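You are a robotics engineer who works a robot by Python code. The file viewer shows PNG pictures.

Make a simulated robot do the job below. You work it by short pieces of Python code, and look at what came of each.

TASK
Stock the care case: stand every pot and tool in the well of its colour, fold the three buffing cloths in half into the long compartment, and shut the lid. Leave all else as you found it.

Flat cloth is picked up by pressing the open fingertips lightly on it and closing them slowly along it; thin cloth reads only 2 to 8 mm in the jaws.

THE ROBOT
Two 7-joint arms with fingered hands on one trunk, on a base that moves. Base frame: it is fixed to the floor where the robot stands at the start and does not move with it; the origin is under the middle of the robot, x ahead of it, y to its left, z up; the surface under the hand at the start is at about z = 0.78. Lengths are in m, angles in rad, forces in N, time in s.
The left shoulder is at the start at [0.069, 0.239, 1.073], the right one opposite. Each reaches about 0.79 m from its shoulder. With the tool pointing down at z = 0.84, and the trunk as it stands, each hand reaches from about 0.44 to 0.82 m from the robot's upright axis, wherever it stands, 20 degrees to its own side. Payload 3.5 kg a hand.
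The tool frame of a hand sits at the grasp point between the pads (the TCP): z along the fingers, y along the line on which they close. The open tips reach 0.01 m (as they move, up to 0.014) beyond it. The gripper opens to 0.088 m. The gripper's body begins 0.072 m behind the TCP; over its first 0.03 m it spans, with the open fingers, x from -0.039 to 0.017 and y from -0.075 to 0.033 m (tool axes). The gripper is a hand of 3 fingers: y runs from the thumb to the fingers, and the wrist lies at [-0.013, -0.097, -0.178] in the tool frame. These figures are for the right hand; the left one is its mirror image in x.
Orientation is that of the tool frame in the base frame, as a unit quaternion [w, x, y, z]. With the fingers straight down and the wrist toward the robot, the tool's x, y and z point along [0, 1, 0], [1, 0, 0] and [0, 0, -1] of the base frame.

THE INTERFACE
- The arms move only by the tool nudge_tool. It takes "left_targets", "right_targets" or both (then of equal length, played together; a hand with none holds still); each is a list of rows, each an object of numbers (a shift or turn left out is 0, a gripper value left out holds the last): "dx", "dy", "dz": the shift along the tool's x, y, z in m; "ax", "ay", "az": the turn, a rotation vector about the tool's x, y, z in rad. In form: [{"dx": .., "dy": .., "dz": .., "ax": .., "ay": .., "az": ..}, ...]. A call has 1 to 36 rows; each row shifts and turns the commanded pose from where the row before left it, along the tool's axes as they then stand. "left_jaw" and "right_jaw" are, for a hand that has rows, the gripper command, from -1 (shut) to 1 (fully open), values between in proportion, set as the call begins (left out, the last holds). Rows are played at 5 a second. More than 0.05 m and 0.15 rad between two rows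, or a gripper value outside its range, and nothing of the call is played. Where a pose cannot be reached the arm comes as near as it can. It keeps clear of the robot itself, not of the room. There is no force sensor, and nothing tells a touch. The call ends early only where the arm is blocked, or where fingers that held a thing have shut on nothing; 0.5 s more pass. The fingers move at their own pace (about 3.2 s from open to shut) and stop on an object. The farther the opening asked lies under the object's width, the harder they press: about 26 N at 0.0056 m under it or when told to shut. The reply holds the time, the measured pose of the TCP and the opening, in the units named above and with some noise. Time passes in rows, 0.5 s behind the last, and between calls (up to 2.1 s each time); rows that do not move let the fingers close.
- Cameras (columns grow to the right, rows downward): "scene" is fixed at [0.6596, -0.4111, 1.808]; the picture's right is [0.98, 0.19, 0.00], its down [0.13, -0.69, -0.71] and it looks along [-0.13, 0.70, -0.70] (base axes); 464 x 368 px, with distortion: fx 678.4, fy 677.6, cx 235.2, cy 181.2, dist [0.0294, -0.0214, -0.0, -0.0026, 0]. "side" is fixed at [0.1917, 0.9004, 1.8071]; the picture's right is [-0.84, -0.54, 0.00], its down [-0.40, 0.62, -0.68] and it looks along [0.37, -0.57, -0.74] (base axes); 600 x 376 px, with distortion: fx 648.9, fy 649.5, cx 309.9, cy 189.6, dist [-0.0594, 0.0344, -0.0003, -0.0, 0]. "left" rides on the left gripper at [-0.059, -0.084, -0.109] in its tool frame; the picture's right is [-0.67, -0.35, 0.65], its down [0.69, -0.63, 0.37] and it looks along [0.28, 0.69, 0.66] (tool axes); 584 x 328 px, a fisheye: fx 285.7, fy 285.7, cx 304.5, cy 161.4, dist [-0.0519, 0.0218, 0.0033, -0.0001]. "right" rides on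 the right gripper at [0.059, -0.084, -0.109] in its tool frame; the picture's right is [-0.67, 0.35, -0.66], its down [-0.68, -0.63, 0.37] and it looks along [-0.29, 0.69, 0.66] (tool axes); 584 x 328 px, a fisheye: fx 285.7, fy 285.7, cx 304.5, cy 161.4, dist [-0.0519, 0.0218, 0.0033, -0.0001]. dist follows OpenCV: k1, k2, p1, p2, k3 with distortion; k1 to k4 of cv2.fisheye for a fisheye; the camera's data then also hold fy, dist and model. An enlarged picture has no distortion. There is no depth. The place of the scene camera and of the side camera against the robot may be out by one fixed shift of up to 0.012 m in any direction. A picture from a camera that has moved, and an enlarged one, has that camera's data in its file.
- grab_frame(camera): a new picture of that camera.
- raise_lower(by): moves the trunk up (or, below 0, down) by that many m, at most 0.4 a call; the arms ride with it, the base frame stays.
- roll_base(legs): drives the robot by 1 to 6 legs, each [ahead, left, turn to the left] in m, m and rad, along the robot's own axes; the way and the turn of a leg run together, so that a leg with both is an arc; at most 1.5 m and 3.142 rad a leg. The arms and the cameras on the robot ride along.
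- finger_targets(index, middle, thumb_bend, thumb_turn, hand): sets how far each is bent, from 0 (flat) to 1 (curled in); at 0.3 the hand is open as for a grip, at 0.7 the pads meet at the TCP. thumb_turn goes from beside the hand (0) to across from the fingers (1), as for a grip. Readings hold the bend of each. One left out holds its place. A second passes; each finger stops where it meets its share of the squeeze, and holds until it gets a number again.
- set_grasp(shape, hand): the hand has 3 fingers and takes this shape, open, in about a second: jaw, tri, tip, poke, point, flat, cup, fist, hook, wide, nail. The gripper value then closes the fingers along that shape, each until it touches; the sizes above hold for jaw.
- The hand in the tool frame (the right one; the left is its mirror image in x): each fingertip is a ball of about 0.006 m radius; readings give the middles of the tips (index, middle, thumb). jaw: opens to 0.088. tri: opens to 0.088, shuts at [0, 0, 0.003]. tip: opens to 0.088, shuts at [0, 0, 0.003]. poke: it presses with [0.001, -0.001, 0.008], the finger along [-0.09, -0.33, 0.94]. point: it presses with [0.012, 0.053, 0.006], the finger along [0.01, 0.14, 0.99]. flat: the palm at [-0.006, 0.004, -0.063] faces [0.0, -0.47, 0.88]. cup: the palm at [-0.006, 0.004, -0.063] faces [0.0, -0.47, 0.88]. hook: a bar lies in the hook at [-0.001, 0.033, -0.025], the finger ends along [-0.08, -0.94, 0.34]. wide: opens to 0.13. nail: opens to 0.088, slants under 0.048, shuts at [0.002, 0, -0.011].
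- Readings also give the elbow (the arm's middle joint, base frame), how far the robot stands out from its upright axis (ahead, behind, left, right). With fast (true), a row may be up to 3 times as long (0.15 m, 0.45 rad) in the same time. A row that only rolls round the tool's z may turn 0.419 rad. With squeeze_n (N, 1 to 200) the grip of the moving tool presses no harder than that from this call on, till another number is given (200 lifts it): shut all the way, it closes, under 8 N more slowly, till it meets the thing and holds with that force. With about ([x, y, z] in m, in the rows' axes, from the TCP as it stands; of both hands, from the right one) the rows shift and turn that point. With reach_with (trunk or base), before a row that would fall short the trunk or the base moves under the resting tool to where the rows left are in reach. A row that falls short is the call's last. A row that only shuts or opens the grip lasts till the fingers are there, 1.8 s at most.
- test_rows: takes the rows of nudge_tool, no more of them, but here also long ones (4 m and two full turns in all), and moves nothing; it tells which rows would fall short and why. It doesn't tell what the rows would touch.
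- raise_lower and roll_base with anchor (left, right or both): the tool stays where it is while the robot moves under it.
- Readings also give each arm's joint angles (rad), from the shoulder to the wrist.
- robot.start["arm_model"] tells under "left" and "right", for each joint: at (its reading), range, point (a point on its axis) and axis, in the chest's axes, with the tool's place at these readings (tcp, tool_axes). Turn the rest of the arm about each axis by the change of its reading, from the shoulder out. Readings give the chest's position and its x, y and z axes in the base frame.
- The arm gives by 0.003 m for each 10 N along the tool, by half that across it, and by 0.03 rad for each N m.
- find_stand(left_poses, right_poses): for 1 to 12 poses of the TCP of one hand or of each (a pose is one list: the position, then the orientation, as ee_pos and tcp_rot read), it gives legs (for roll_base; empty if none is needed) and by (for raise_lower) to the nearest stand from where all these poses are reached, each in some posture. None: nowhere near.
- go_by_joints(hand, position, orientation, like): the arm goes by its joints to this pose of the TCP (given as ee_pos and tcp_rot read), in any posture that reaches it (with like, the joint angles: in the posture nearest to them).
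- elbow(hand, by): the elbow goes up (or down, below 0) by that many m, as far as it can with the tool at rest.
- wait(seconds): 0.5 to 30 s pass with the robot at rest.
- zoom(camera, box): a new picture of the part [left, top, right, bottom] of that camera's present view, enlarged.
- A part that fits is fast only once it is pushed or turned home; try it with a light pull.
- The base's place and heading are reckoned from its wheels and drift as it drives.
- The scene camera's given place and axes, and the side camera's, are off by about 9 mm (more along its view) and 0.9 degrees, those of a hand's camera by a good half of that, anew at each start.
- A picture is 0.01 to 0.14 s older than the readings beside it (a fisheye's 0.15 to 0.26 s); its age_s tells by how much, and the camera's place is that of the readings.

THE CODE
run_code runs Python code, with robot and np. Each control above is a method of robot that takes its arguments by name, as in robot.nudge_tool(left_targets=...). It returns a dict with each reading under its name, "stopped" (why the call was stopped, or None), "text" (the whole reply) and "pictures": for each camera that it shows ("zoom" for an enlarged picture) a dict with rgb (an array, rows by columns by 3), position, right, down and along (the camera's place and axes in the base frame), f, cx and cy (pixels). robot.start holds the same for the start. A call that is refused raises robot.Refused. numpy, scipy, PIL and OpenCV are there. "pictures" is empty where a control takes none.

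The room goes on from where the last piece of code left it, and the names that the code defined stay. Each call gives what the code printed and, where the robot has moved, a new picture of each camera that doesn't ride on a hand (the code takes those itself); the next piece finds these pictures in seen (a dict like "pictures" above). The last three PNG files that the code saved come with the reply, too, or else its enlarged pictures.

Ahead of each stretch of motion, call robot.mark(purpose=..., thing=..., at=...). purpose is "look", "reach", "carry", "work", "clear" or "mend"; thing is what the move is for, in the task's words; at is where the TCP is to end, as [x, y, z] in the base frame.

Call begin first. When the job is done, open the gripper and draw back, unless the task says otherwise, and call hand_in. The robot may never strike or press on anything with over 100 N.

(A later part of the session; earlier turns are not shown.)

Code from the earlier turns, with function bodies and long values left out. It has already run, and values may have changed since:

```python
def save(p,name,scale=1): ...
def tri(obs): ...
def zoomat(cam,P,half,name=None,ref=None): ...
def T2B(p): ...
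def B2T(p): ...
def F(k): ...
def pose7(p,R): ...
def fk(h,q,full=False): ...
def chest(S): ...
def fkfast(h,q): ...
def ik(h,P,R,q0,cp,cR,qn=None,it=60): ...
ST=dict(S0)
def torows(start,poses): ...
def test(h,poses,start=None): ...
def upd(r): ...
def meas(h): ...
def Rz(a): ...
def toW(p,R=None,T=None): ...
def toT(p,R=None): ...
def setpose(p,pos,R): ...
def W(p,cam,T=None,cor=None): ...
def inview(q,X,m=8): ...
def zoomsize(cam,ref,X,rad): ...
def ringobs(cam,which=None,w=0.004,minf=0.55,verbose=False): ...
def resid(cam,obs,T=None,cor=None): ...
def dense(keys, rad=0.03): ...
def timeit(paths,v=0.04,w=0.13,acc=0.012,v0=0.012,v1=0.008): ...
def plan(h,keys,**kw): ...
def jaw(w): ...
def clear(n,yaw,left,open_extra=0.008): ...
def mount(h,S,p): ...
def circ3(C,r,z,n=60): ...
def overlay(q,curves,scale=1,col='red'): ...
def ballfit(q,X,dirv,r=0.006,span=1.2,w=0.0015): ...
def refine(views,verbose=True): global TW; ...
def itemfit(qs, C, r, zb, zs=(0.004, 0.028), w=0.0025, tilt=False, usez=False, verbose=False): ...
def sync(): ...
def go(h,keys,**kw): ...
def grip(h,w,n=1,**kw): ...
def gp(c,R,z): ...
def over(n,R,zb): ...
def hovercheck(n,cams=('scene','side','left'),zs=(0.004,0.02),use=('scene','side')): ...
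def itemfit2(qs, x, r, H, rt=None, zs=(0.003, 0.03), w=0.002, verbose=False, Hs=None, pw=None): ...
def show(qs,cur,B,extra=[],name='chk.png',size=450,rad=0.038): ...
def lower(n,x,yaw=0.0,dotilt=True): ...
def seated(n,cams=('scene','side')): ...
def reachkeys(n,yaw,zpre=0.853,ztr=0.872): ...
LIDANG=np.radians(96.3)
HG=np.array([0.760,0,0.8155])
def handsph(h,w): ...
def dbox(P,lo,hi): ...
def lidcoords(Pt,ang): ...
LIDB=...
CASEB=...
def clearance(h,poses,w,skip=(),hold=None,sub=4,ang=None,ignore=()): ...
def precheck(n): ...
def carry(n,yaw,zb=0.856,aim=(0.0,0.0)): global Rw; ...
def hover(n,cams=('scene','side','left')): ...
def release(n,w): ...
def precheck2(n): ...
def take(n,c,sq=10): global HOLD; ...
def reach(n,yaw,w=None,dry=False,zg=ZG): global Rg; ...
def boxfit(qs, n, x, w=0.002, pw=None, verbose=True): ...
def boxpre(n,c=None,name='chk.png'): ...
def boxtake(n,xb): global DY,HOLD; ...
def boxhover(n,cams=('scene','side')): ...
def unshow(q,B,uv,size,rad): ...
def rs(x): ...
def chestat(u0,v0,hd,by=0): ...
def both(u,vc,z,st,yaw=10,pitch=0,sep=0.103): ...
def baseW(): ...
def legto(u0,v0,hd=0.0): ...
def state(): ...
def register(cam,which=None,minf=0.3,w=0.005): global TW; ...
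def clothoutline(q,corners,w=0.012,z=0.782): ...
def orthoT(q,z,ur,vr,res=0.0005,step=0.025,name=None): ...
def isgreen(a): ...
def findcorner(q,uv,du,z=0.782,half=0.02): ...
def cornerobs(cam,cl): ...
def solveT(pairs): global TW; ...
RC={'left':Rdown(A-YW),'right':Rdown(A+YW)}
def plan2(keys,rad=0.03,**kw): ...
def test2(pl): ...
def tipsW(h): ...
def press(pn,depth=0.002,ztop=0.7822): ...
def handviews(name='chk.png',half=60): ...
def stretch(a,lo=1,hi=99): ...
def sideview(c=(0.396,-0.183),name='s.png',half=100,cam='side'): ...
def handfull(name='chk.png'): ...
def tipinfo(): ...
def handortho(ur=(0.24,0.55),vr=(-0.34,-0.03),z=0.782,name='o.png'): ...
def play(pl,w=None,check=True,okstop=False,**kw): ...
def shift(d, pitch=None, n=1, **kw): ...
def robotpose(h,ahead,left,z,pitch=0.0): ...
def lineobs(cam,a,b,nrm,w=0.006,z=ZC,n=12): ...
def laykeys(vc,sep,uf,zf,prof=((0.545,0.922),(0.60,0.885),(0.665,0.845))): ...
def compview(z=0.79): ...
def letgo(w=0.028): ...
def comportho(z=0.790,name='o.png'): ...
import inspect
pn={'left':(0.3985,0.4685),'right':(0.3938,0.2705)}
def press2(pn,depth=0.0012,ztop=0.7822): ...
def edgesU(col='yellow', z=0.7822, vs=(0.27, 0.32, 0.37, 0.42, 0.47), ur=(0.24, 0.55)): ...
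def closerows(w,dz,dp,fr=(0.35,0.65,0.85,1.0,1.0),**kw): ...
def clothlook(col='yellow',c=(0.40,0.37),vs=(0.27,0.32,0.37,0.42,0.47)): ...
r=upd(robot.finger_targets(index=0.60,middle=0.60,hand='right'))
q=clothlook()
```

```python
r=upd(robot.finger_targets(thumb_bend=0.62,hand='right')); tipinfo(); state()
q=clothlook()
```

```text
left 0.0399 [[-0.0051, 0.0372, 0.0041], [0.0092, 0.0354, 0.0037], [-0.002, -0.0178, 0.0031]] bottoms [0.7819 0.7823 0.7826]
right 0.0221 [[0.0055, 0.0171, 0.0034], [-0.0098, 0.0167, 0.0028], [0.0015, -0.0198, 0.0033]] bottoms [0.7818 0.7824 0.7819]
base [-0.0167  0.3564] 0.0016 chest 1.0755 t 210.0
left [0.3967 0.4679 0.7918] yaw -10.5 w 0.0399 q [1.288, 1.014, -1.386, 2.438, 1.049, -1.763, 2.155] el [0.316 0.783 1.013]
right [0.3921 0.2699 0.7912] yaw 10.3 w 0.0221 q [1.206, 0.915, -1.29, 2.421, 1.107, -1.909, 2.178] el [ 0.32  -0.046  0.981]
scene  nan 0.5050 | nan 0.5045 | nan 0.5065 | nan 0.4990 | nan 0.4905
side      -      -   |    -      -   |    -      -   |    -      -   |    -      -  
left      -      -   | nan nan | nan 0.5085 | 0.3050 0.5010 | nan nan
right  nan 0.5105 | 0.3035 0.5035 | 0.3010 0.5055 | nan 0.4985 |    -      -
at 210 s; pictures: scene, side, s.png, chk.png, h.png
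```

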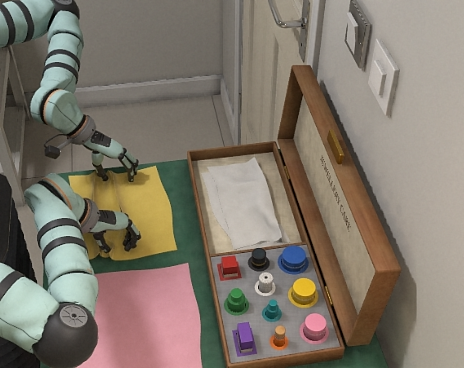

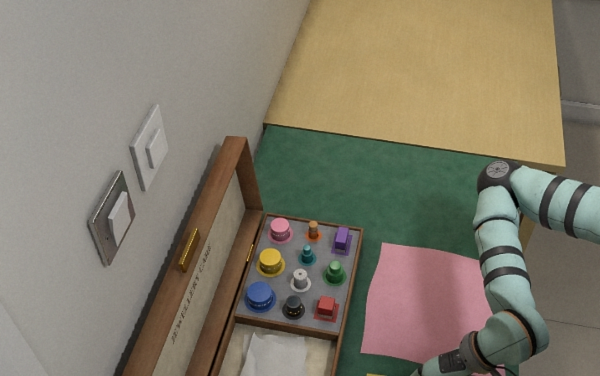

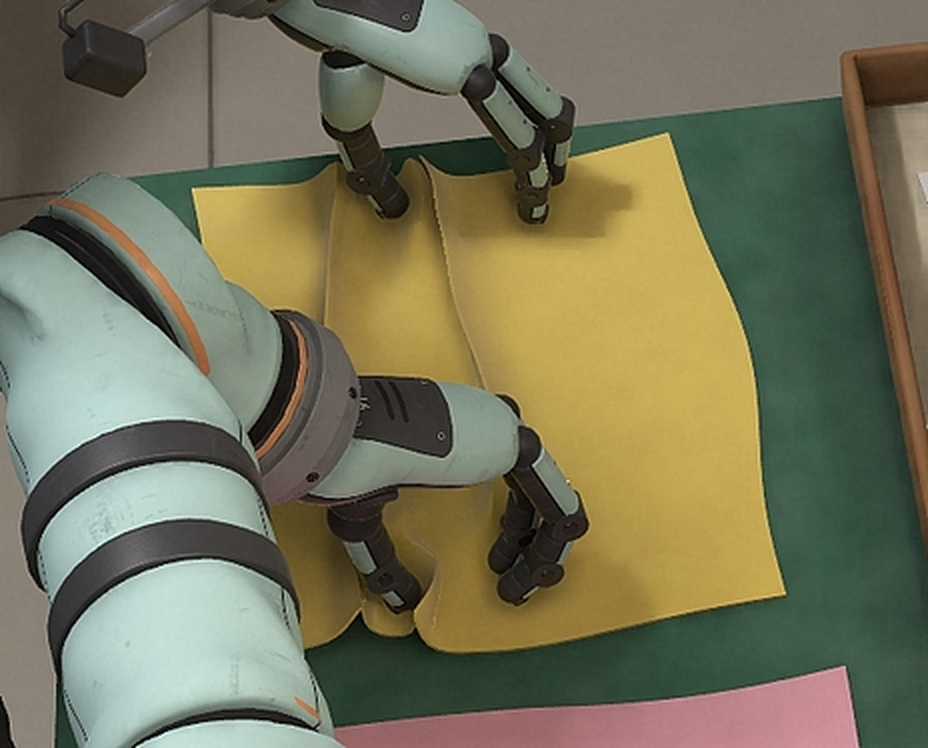

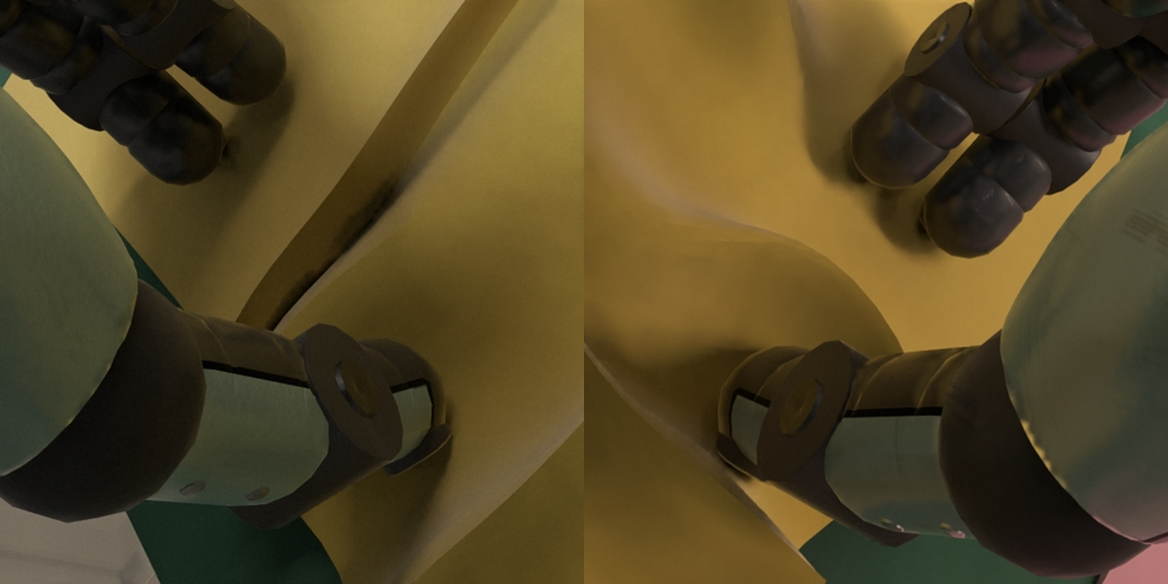

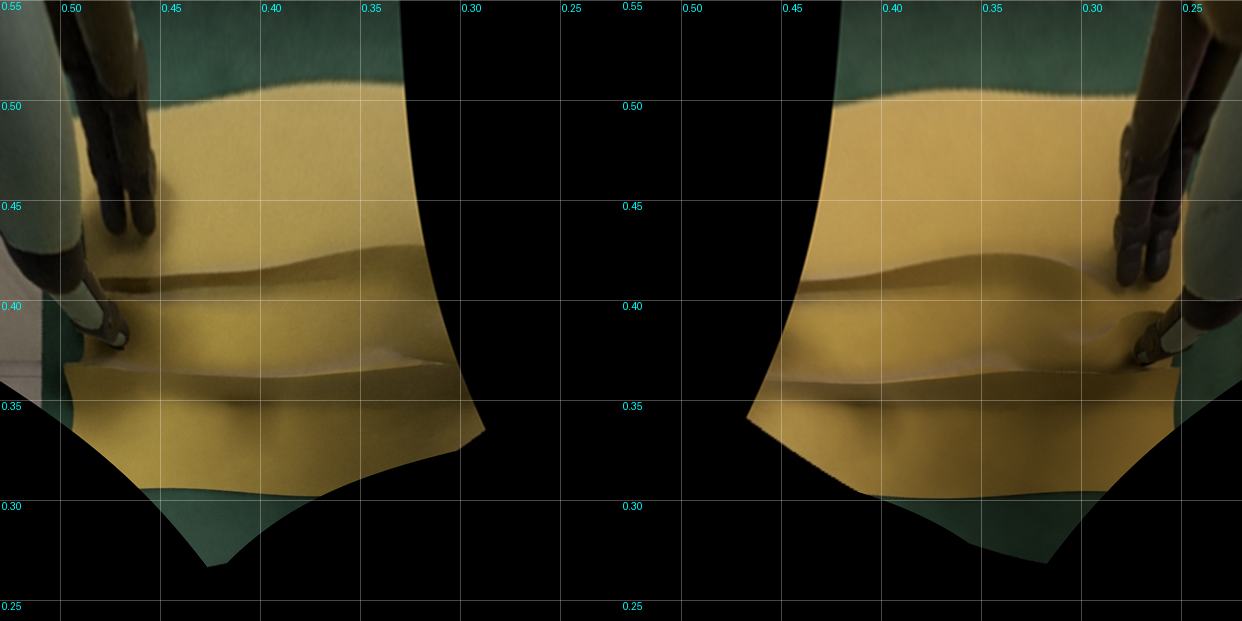

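```python
shift({'left':[0,0,0.0005]},{'left':0.025},okstop=True); tipinfo()
grip(['left','right'],0.002,squeeze_n=15,okstop=True); tipinfo()
q=clothlook()
```

```text
left 1 rows t 210.7 tcpT [0.3975 0.4681 0.792 ] err mm [ 0.7  0.5 -0.3] rot [0.005 0.001 0.   ] w 0.0369 elbow [0.32 0.78 1.01]
left 0.0369 [[-0.0051, 0.0372, 0.0041], [0.0092, 0.0354, 0.0037], [-0.0019, -0.0152, 0.0032]] bottoms [0.783  0.7834 0.7824]
right 0.0213 [[0.0055, 0.0171, 0.0034], [-0.0098, 0.0167, 0.0028], [0.0014, -0.0197, 0.003]] bottoms [0.7818 0.7824 0.7823]
left 1 rows t 213.2 tcpT [0.3981 0.4681 0.7911] err mm [ 0.6  0.2 -0.9] rot [ 0.002 -0.001  0.   ] w 0.003 elbow [0.32 0.78 1.01]
right 1 rows t 213.2 tcpT [0.3936 0.2698 0.7913] err mm [1.  0.4 0.1] rot [ 0.002 -0.005 -0.003] w 0.0011 elbow [ 0.32 -0.05  0.98]
left 0.003 [[-0.0049, 0.0095, 0.0024], [0.0089, 0.0062, 0.0027], [-0.0005, -0.0048, 0.0022]] bottoms [0.783  0.7826 0.7828]
right 0.0011 [[0.0053, 0.0042, 0.0038], [-0.0088, 0.0045, 0.0026], [0.0009, -0.0093, 0.0028]] bottoms [0.7815 0.7827 0.7825]
scene  0.3365 0.4920 | nan 0.4960 | nan 0.4995 | 0.2965 0.4920 | nan 0.4840
side      -      -   |    -      -   |    -      -   |    -      -   |    -      -  
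left      -      -   | nan nan | nan 0.5010 | 0.3065 0.4940 | nan nan
right  nan nan | 0.3040 0.4960 | 0.3020 0.4995 | nan 0.4925 |    -      -
at 213 s; pictures: scene, side, s.png, chk.png, h.png
```

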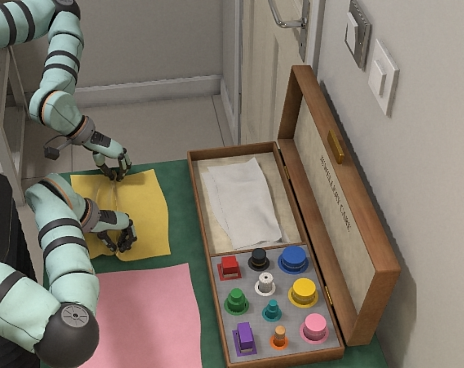

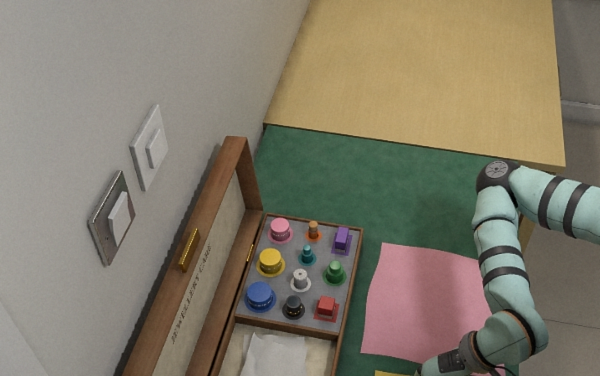

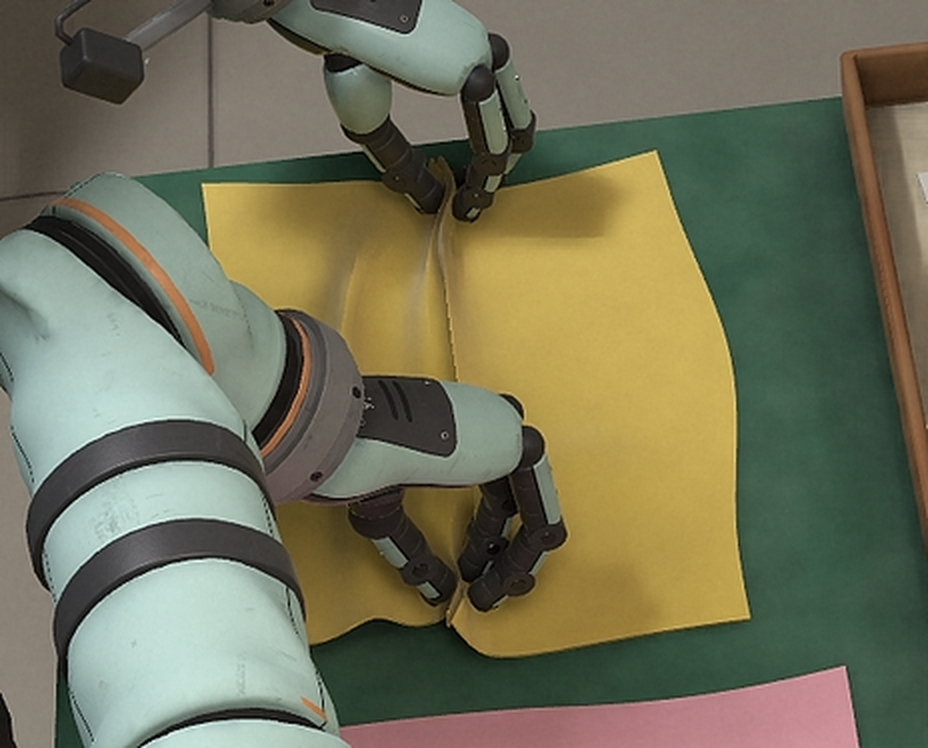

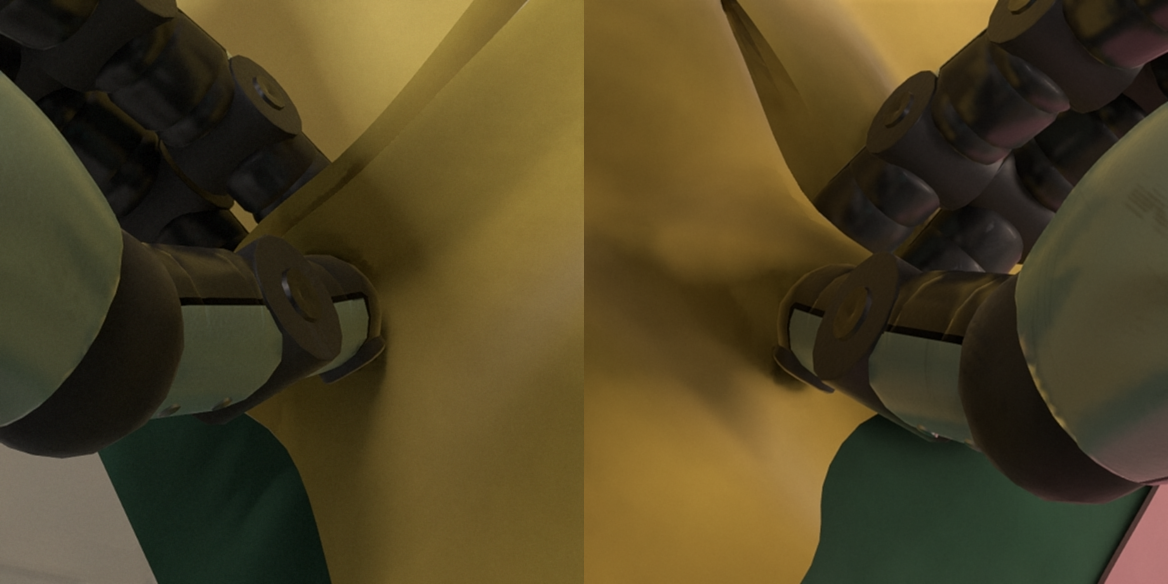

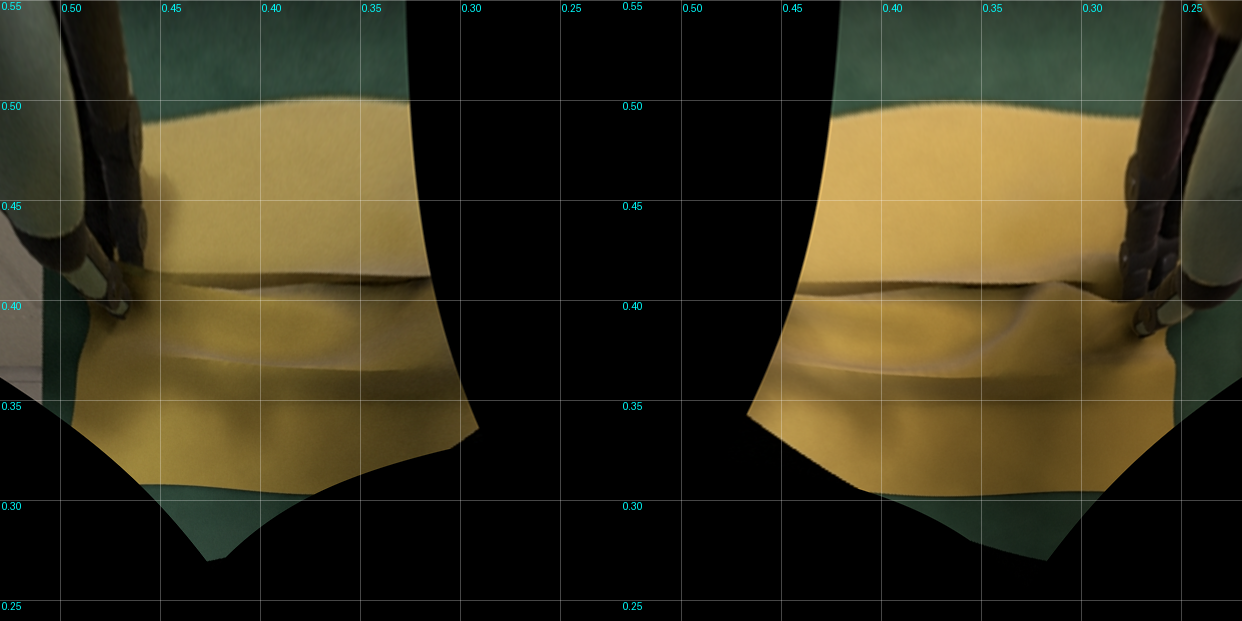

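```python
CUR='yellow'
robot.mark(purpose='carry',thing='yellow buffing cloth',at=[float(x) for x in T2B([0.703,0.4485,0.81])])
keys={}
for h,s in(('left',1),('right',-1)):
    p=B2T(toW(meas(h)[0]))
    keys[h]=[(T2B([p[0]+0.003,0.3692+s*0.0995,0.83]),RC[h],0.02),(T2B([0.40,0.3692+s*0.0995,0.915]),RC[h],0.03),(T2B([0.49,0.3495+s*0.0995,0.932]),RC[h],0.03)]
pl=plan2(keys,v=0.016,v0=0.004,acc=0.004,v1=0.006); print(len(pl['left']))
play(pl,okstop=True); tipinfo()
sideview((0.47,0.37),cam='scene',half=95); handfull()
```

```text
15
left 15 rows t 216.8 tcpT [0.4905 0.4501 0.9319] err mm [ 0.1  1.2 -0.1] rot [-0.     0.003  0.008] w 0.0008 elbow [0.34 0.76 1.1 ]
right 15 rows t 216.8 tcpT [0.4904 0.2501 0.931 ] err mm [ 0.3  0.2 -1. ] rot [ 0.004 -0.     0.002] w 0.0 elbow [ 0.33 -0.06  1.07]
left 0.0008 [[-0.0043, 0.0107, 0.0041], [0.0106, 0.0073, 0.0023], [-0.0011, -0.0066, 0.0028]] bottoms [0.9218 0.9236 0.9231]
right 0.0 [[0.0054, 0.0052, 0.0034], [-0.0088, 0.0045, 0.0026], [-0.0001, -0.0093, 0.003]] bottoms [0.9217 0.9224 0.922 ]
at 218 s; pictures: scene, side, s.png, chk.png
```

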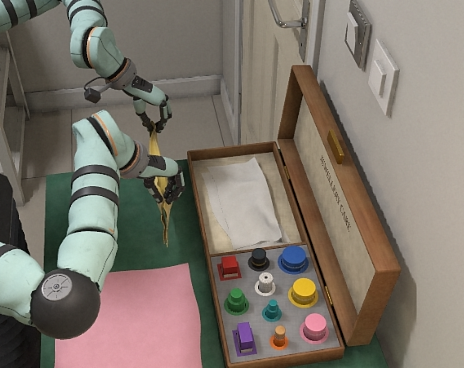

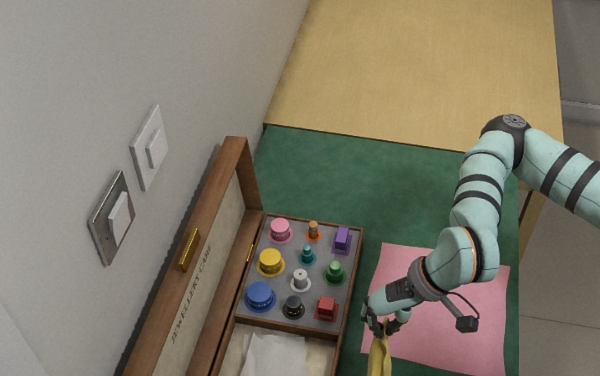

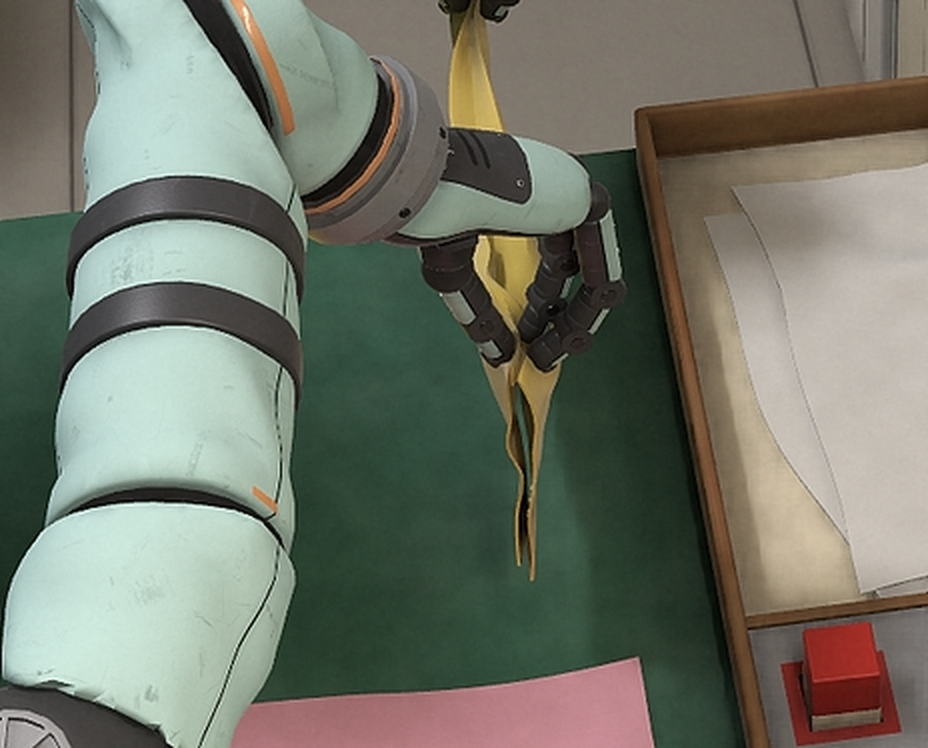

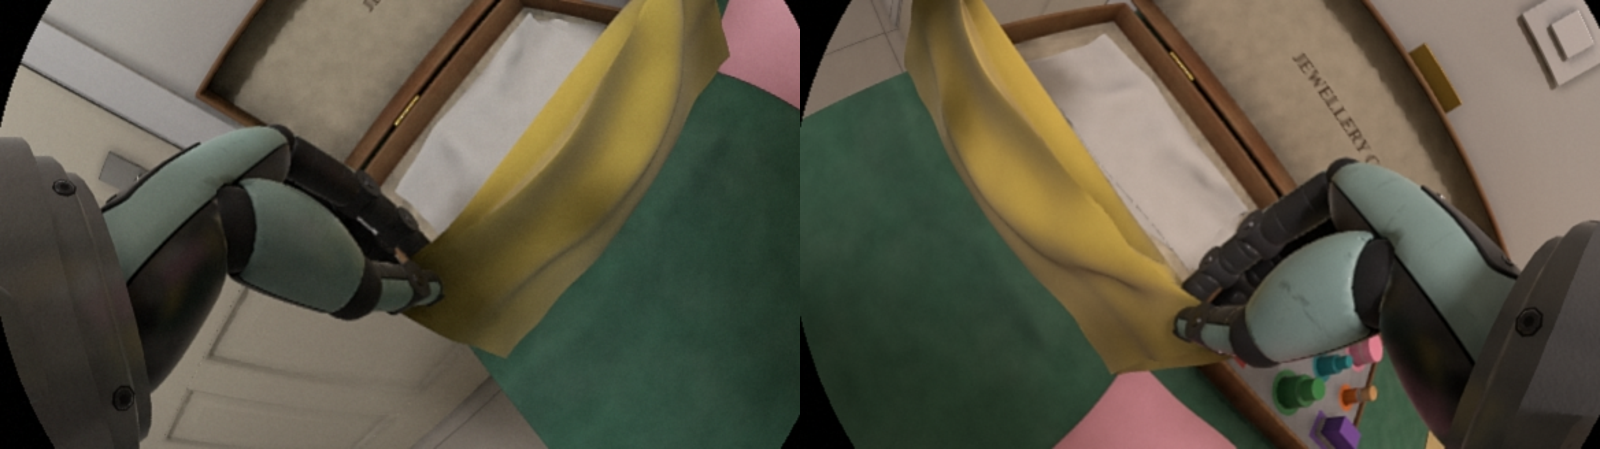

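```python
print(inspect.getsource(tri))
Lp=W(robot.grab_frame(camera='left')['pictures']['left'],'left'); Rp=W(robot.grab_frame(camera='right')['pictures']['right'],'right')
s=584/800
for nm,a,b in(('leftcorner',(505,357),(105,65)),('rightcorner',(730,57),(312,372))):
    X=tri([(Lp,a[0]*s,a[1]*s),(Rp,b[0]*s,b[1]*s)]) if len(inspect.signature(tri).parameters)==1 else None
    print(nm,X, B2T(X[0]) if X is not None else '')
```

```text
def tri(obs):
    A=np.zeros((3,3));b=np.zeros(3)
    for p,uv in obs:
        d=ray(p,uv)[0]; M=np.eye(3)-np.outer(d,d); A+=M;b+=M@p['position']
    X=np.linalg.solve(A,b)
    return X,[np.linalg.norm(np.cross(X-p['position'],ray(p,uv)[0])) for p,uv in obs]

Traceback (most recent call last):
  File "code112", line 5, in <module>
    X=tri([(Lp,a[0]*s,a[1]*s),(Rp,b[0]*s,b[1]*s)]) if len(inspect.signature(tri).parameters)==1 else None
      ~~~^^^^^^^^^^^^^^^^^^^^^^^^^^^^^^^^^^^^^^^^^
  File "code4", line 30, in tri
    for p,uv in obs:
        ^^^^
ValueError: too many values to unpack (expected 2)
at 218 s; pictures: none, as the robot has not moved
```

```python
for nm,a,b in(('leftcorner',(505,357),(105,65)),('rightcorner',(730,57),(312,372))):
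    X=tri([(Lp,np.array(a)*s),(Rp,np.array(b)*s)]); print(nm,B2T(X[0]),X[1])
keys=laykeys(0.3495,0.0995,0.703,0.810,prof=((0.548,0.925),(0.603,0.888),(0.660,0.848)))
pl=plan2(keys,v=0.014,v0=0.008,acc=0.004,v1=0.006)
for h in pl: print(h,len(pl[h]),clearance(h,pl[h],0.002))
print(test2(pl))
```

```text
leftcorner [0.4877 0.4769 0.8274] [np.float64(0.00032867640118057164), np.float64(0.00032867640118066374)]
rightcorner [0.4827 0.231  0.8281] [np.float64(0.0005531585332830602), np.float64(0.0005531585332831443)]
left 19 [('table', 18), ('left', 24), ('back', 29), ('lidrear', 33)]
right 19 [('table', 18), ('back', 29), ('block', 31), ('lidrear', 33)]
every row is in reach
left fingertips at the last pose, as now bent (base frame): [[0.499, 0.671, 0.808], [0.493, 0.685, 0.809], [0.483, 0.671, 0.807]]
right fingertips at the last pose, as now bent (base frame): [[0.562, 0.496, 0.806], [0.57, 0.484, 0.807], [0.553, 0.485, 0.805]]
at 218 s; pictures: scene, side
```

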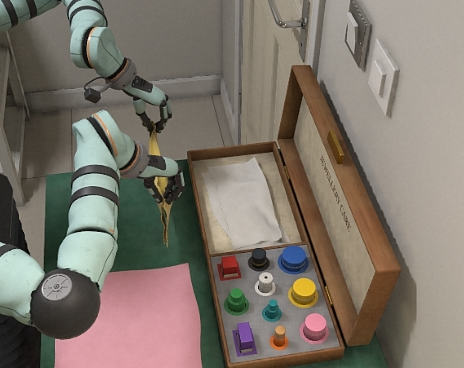

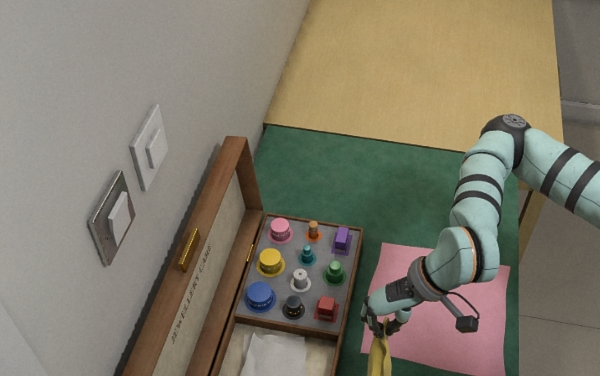

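```python
keys=laykeys(0.3485,0.0995,0.705,0.810,prof=((0.572,0.930),(0.606,0.890),(0.660,0.848)))
pl=plan2(keys,v=0.014,v0=0.008,acc=0.004,v1=0.006)
play(pl,okstop=True); tipinfo()
compview(); handfull()
```

```text
left 20 rows t 222.6 tcpT [0.7054 0.4466 0.8108] err mm [ 0.9 -1.1  0.8] rot [ 0.    -0.005 -0.004] w 0.0008 elbow [0.37 0.68 1.  ]
right 20 rows t 222.6 tcpT [0.7051 0.2475 0.8092] err mm [ 0.6 -1.3 -0.8] rot [-0.002  0.002  0.001] w 0.0 elbow [0.36 0.03 0.98]
left 0.0008 [[-0.0043, 0.0107, 0.0041], [0.0106, 0.0073, 0.0023], [-0.0011, -0.0066, 0.0028]] bottoms [0.8027 0.8038 0.8009]
right 0.0 [[0.0054, 0.0052, 0.0034], [-0.0088, 0.0045, 0.0026], [-0.0001, -0.0093, 0.003]] bottoms [0.8008 0.8014 0.7987]
at 223 s; pictures: scene, side, s.png, o.png, chk.png
```

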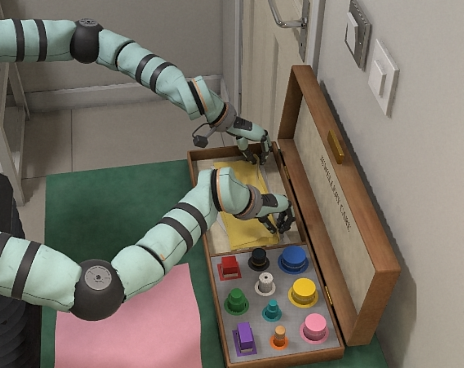

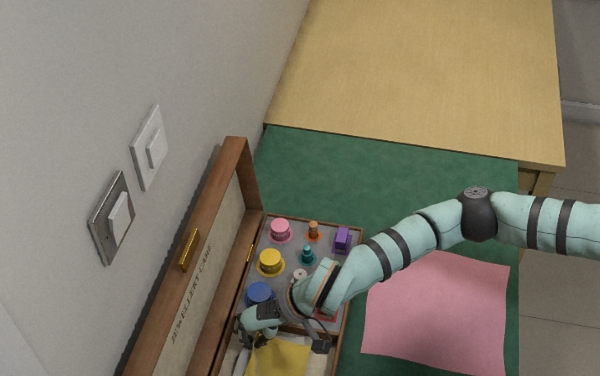

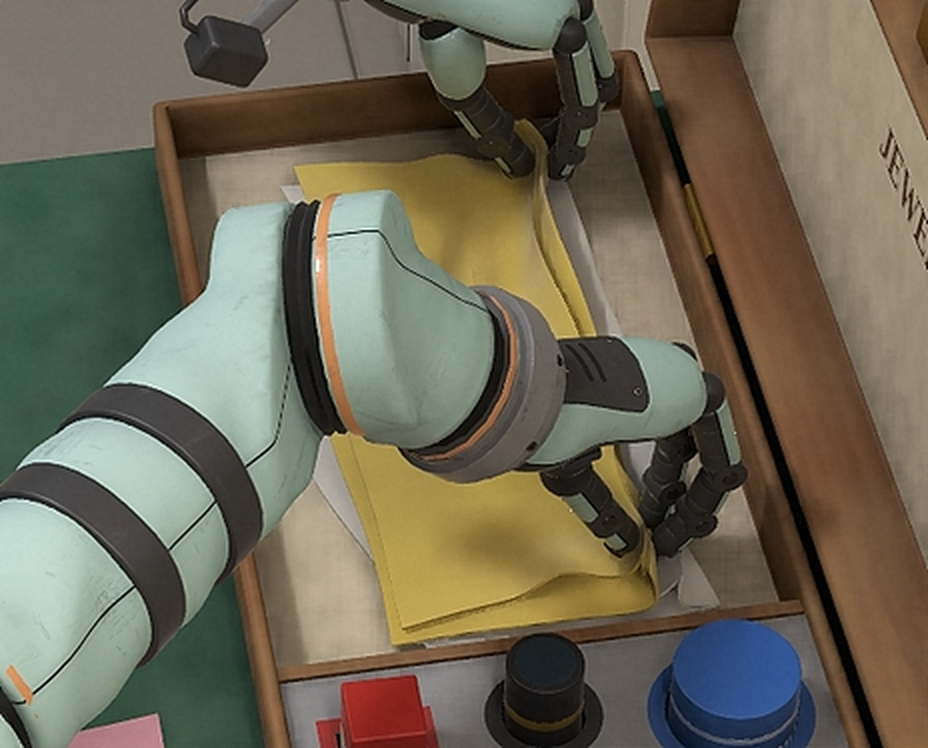

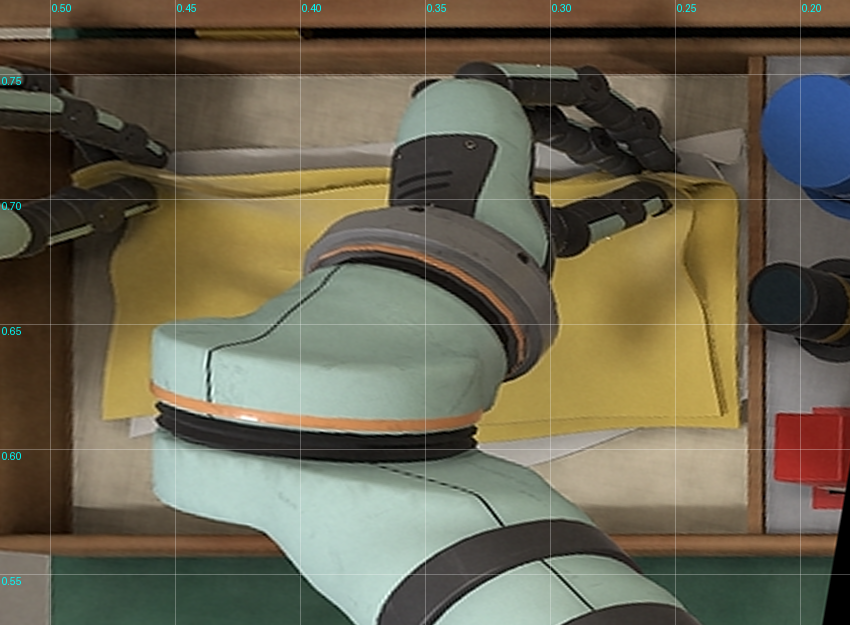

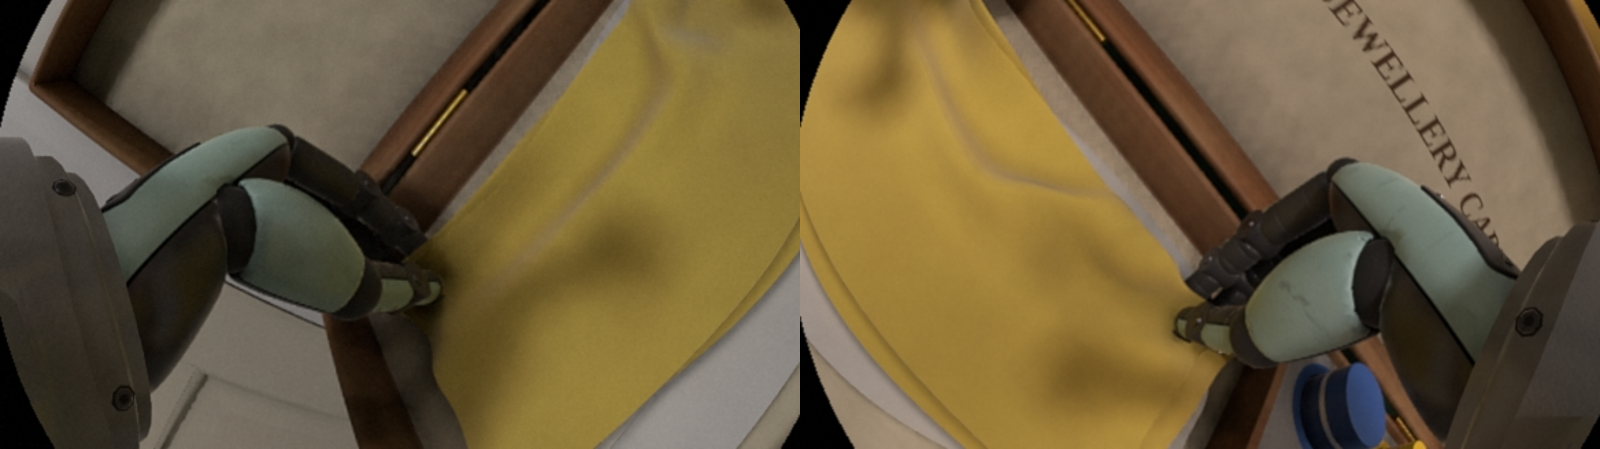

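```python
def letgo(w=0.028,path=((0,0),(0,0.001),(0.002,0.003),(0.005,0.006),(0.008,0.011),(0.010,0.018),(0.008,0.029),(-0.002,0.046),(-0.02,0.062),(-0.045,0.072),(-0.075,0.076))):
    sync(); pl={}
    for h in('left','right'):
        P,R=toW(*meas(h)); pl[h]=[toT(P+T2B([du,0,dz]),R) for du,dz in path]
        c=clearance(h,pl[h][3:],w); print(c); assert c[0][1]>3
    robot.mark(purpose='clear',thing=CUR+' buffing cloth',at=[float(v) for v in toW(pl['left'][-1][0])])
    play(pl,w=w,okstop=True); tipinfo()
letgo()
compview(); comportho(0.794,name='h.png')
```

```text
[('back', 11), ('lidrear', 18), ('table', 18), ('lidL', 29)]
[('back', 10), ('table', 16), ('lidrear', 18), ('block', 32)]
left 11 rows t 226.7 tcpT [0.6304 0.4462 0.8872] err mm [ 0.1 -0.4  0.4] rot [-0.     0.003  0.   ] w 0.026 elbow [0.36 0.73 1.04]
right 11 rows t 226.7 tcpT [0.6286 0.2488 0.8862] err mm [-1.8  0.7  1. ] rot [-0.001 -0.002 -0.001] w 0.025 elbow [ 0.34 -0.02  1.01]
left 0.026 [[-0.0061, 0.0203, 0.0041], [0.0094, 0.0188, 0.0036], [0.0002, -0.0217, 0.0029]] bottoms [0.8808 0.881  0.8746]
right 0.025 [[0.0049, 0.0207, 0.0034], [-0.0086, 0.0206, 0.0031], [0.0002, -0.0201, 0.0034]] bottoms [0.8804 0.8807 0.8734]
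at 227 s; pictures: scene, side, s.png, o.png, h.png
```

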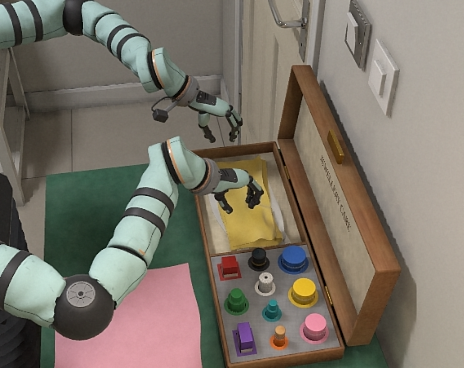

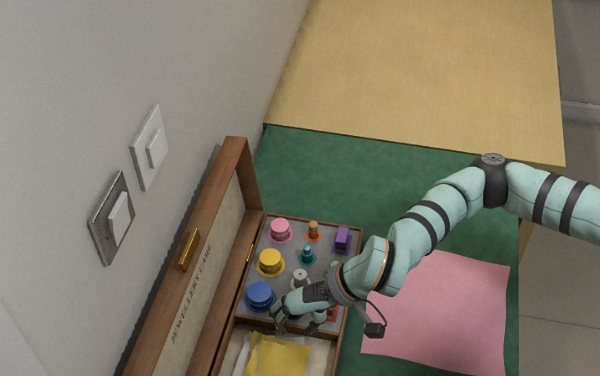

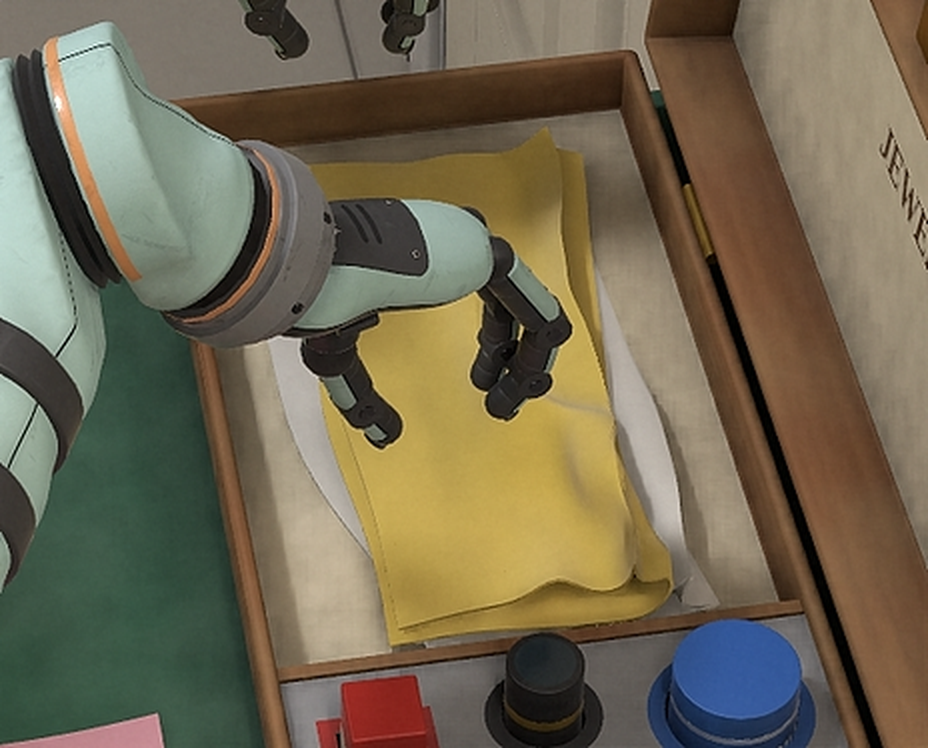

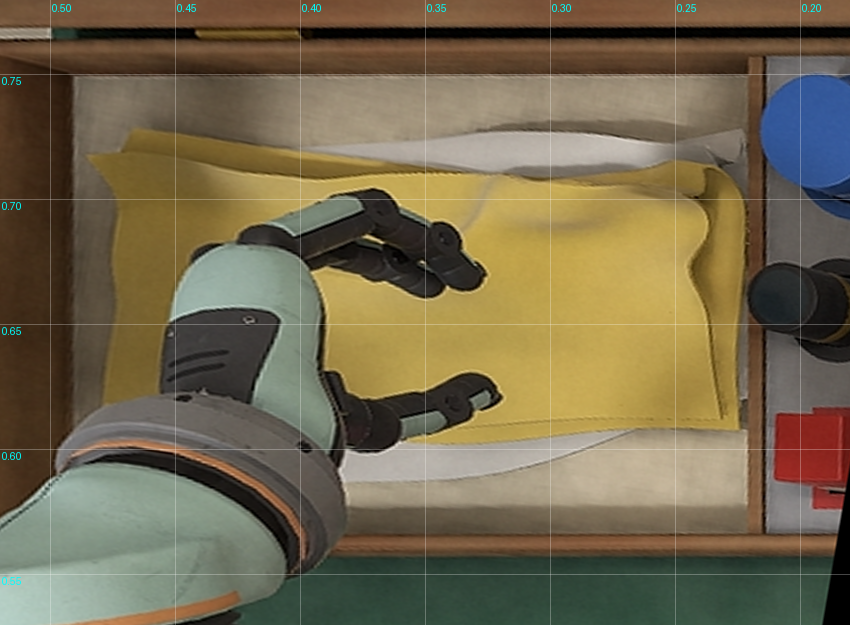

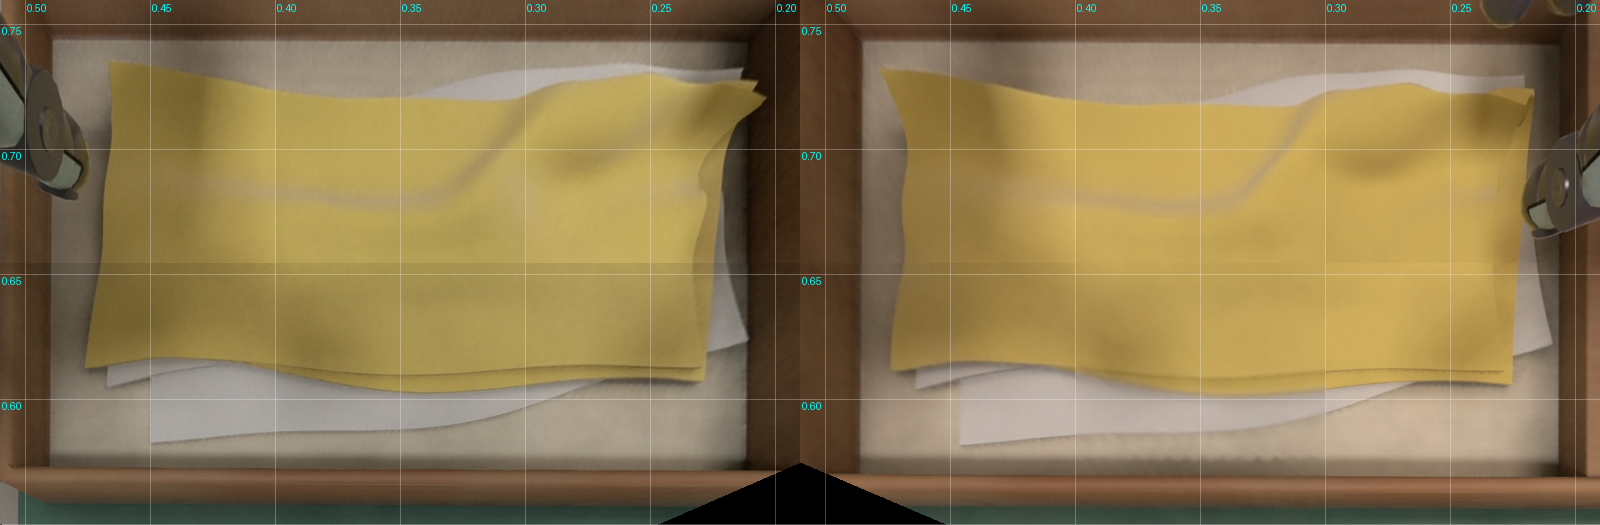

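```python
sync(); print(list(ST))
print(robot.start['arm_model']['left'])
def trystand(u0,v0):
    b=B2T(baseW()[0]); D=T2B([b[0]-u0,b[1]-v0,0]); keys={}
    lk=laykeys(0.3485,0.0995,0.705,0.814,prof=((0.572,0.930),(0.606,0.890),(0.660,0.848)))
    for h,s in(('left',1),('right',-1)):
        keys[h]=[(T2B([0.45,0.094+s*0.1,0.88])+D,RC[h],0.03),(T2B([0.396,0.094+s*0.1,0.79])+D,RC[h],0.0),(T2B([0.40,0.094+s*0.1,0.92])+D,RC[h],0.03),(T2B([0.47,0.3485+s*0.1,0.935])+D,RC[h],0.03)]+[(k[0]+D,)+tuple(k[1:]) for k in lk[h]]
    pl=plan2(keys,v=0.045,v0=0.045,v1=0.045); print(u0,v0,len(pl['left']),test2(pl)[:600])
for u0,v0 in((-0.02,0.22),(-0.02,0.18),(-0.03,0.22)): trystand(u0,v0)
```

```text
['stopped', 'text', 'time_s', 'left_ee_pos', 'left_tcp_rot', 'left_width', 'left_shape', 'left_bend', 'left_fingertips', 'left_joint angles', 'left_elbow', 'right_ee_pos', 'right_tcp_rot', 'right_width', 'right_shape', 'right_bend', 'right_fingertips', 'right_joint angles', 'right_elbow', 'trunk travel left (down, up)', 'robot x, y, heading', 'stands out', 'chest position', 'chest axes', 'pictures', 'arm_model', "left joints allow a turn about the tool's z of", "right joints allow a turn about the tool's z of", 'stopped in row 2 (left hand)', 'stopped in row 1 (left hand)', 'taken']
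{'at': [-0.56915, 1.55177, 1.63502, 2.1958, 2.49809, -2.03383, 1.24407], 'range': [[-1.15192, 2.96706], [-0.40143, 2.56563], [-2.56563, 2.56563], [0.03491, 2.51327], [-2.86234, 2.86234], [-2.86234, 2.86234], [-3.00197, 3.00197]], 'point': [[0.0368, 0.1712, 0.001], [0.026, 0.2376, 0.0041], [0.0107, 0.3266, 0.0067], [-0.0119, 0.5358, 0.0386], [0.0346, 0.5108, 0.1187], [0.1255, 0.4069, 0.2556], [0.168, 0.407, 0.2207]], 'axis': [[0.0012, -0.9548, -0.2971], [0.8437, 0.1605, -0.5123], [0.1695, -0.9851, -0.0294], [0.8746, 0.1641, -0.4563], [-0.4676, 0.5345, -0.704], [-0.9064, -0.2771, -0.3188], [-0.774, -0.0017, 0.6332]], 'slides': [False, False, False, False, False, False, False], 'tcp': [0.2617, 0.3946, 0.1057], 'tool_axes': [[0.0, 1.0, 0.0027], [0.9715, -0.0007, 0.237], [0.237, 0.0026, -0.9715]]}
-0.02 0.22 22 right hand would fall short: row 9 (row 9: joint 4 at its end (1 is at the shoulder); short by 0.022 m and 0.0 rad; another posture of the arm reaches the last pose; with reach_with the robot looks for a place from which the rows are in reach)
left fingertips at the last pose, as now bent (base frame): [[0.463, 0.801, 0.813], [0.459, 0.816, 0.814], [0.422, 0.798, 0.807]]
right fingertips at the last pose, as now bent (base frame): [[0.531, 0.632, 0.813], [0.538, 0.62, 0.814], [0.5, 0.607, 0.807]]
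-0.02 0.18 21 right hand would fall short: row 8, 9 (row 8: joint 4, 6 at its end (1 is at the shoulder); short by 0.012 m and 0.0 rad; another posture of the arm reaches the last pose; with reach_with the robot looks for a place from which the rows are in reach)
left fingertips at the last pose, as now bent (base frame): [[0.448, 0.838, 0.813], [0.444, 0.853, 0.814], [0.407, 0.835, 0.807]]
right fingertips at the last pose, as now bent (base frame): [[0.516, 0.67, 0.813], [0.523, 0.658, 0.814], [0.485, 0.645, 0.807]]
-0.03 0.22 22 every row is in reach
left fingertips at the last pose, as now bent (base frame): [[0.473, 0.804, 0.813], [0.468, 0.82, 0.814], [0.432, 0.802, 0.807]]
right fingertips at the last pose, as now bent (base frame): [[0.541, 0.636, 0.813], [0.548, 0.624, 0.814], [0.51, 0.611, 0.807]]
at 227 s; pictures: scene, side
```

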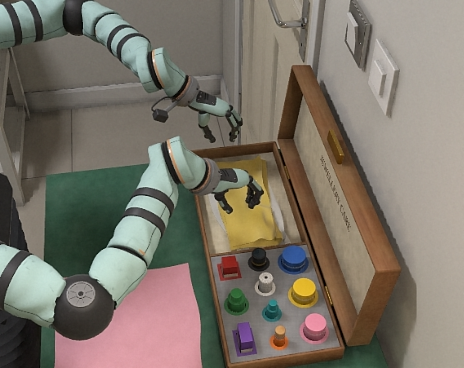

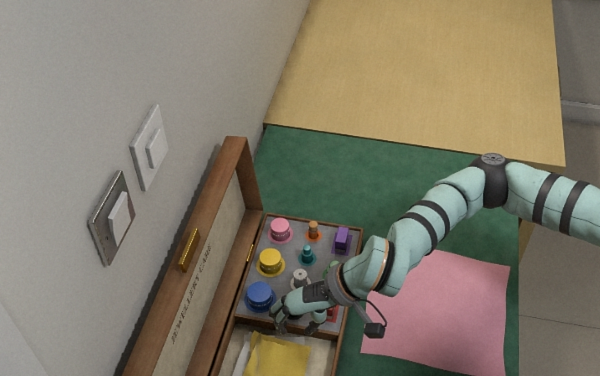

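```python
for u0,v0 in((-0.04,0.22),(-0.05,0.22),(-0.04,0.24),(-0.06,0.24)): trystand(u0,v0)
print(LIDB,CASEB,HG,LIDANG)
ims=[]; SW={}
for cam in('scene','side'):
    ref=W(robot.grab_frame(camera=cam)['pictures'][cam],cam)
    q=W(zoomat(cam,T2B([0.82,0.26,1.12]),90,ref=ref),cam); SW[cam]=q; save(q,cam+'_sw.png',2)
```

```text
-0.04 0.22 22 every row is in reach
left fingertips at the last pose, as now bent (base frame): [[0.482, 0.808, 0.813], [0.477, 0.824, 0.814], [0.441, 0.806, 0.807]]
right fingertips at the last pose, as now bent (base frame): [[0.55, 0.64, 0.812], [0.557, 0.628, 0.813], [0.519, 0.615, 0.807]]
-0.05 0.22 21 every row is in reach
left fingertips at the last pose, as now bent (base frame): [[0.491, 0.812, 0.813], [0.487, 0.827, 0.814], [0.45, 0.809, 0.807]]
right fingertips at the last pose, as now bent (base frame): [[0.559, 0.644, 0.812], [0.566, 0.632, 0.813], [0.528, 0.619, 0.806]]
-0.04 0.24 22 every row is in reach
left fingertips at the last pose, as now bent (base frame): [[0.489, 0.79, 0.813], [0.485, 0.805, 0.814], [0.448, 0.787, 0.807]]
right fingertips at the last pose, as now bent (base frame): [[0.557, 0.622, 0.813], [0.564, 0.61, 0.814], [0.526, 0.596, 0.807]]
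-0.06 0.24 21 every row is in reach
left fingertips at the last pose, as now bent (base frame): [[0.508, 0.797, 0.813], [0.503, 0.813, 0.814], [0.467, 0.795, 0.807]]
right fingertips at the last pose, as now bent (base frame): [[0.575, 0.629, 0.813], [0.583, 0.617, 0.814], [0.544, 0.604, 0.807]]
{'lidR': ([0.002, -0.036, 0], [0.201, -0.029, 0.041]), 'lidL': ([0.002, 0.491, 0], [0.201, 0.498, 0.041]), 'lidrear': ([0.002, -0.036, 0], [0.008, 0.498, 0.041]), 'lidfront': ([0.194, -0.036, 0], [0.201, 0.498, 0.041]), 'lidtop': ([0.002, -0.036, 0.034], [0.201, 0.498, 0.041]), 'tab': ([0.2, 0.196, 0.009], [0.222, 0.267, 0.016])} {'front': ([0.559, -0.036, 0.78], [0.566, 0.498, 0.815]), 'back': ([0.751, -0.036, 0.78], [0.758, 0.498, 0.815]), 'right': ([0.559, -0.036, 0.78], [0.758, -0.029, 0.815]), 'left': ([0.559, 0.491, 0.78], [0.758, 0.498, 0.815]), 'block': ([0.559, -0.036, 0.78], [0.758, 0.203, 0.809]), 'table': ([0.251, -0.33, 0.7], [0.83, 0.51, 0.781]), 'wood': ([0.15, -1.2, 0.75], [0.83, -0.326, 0.795]), 'wall': ([0.83, -2, 0], [1, 2, 3])} [0.76   0.     0.8155] 1.6807520696705394
at 227 s; pictures: scene, side, scene_sw.png, side_sw.png
```

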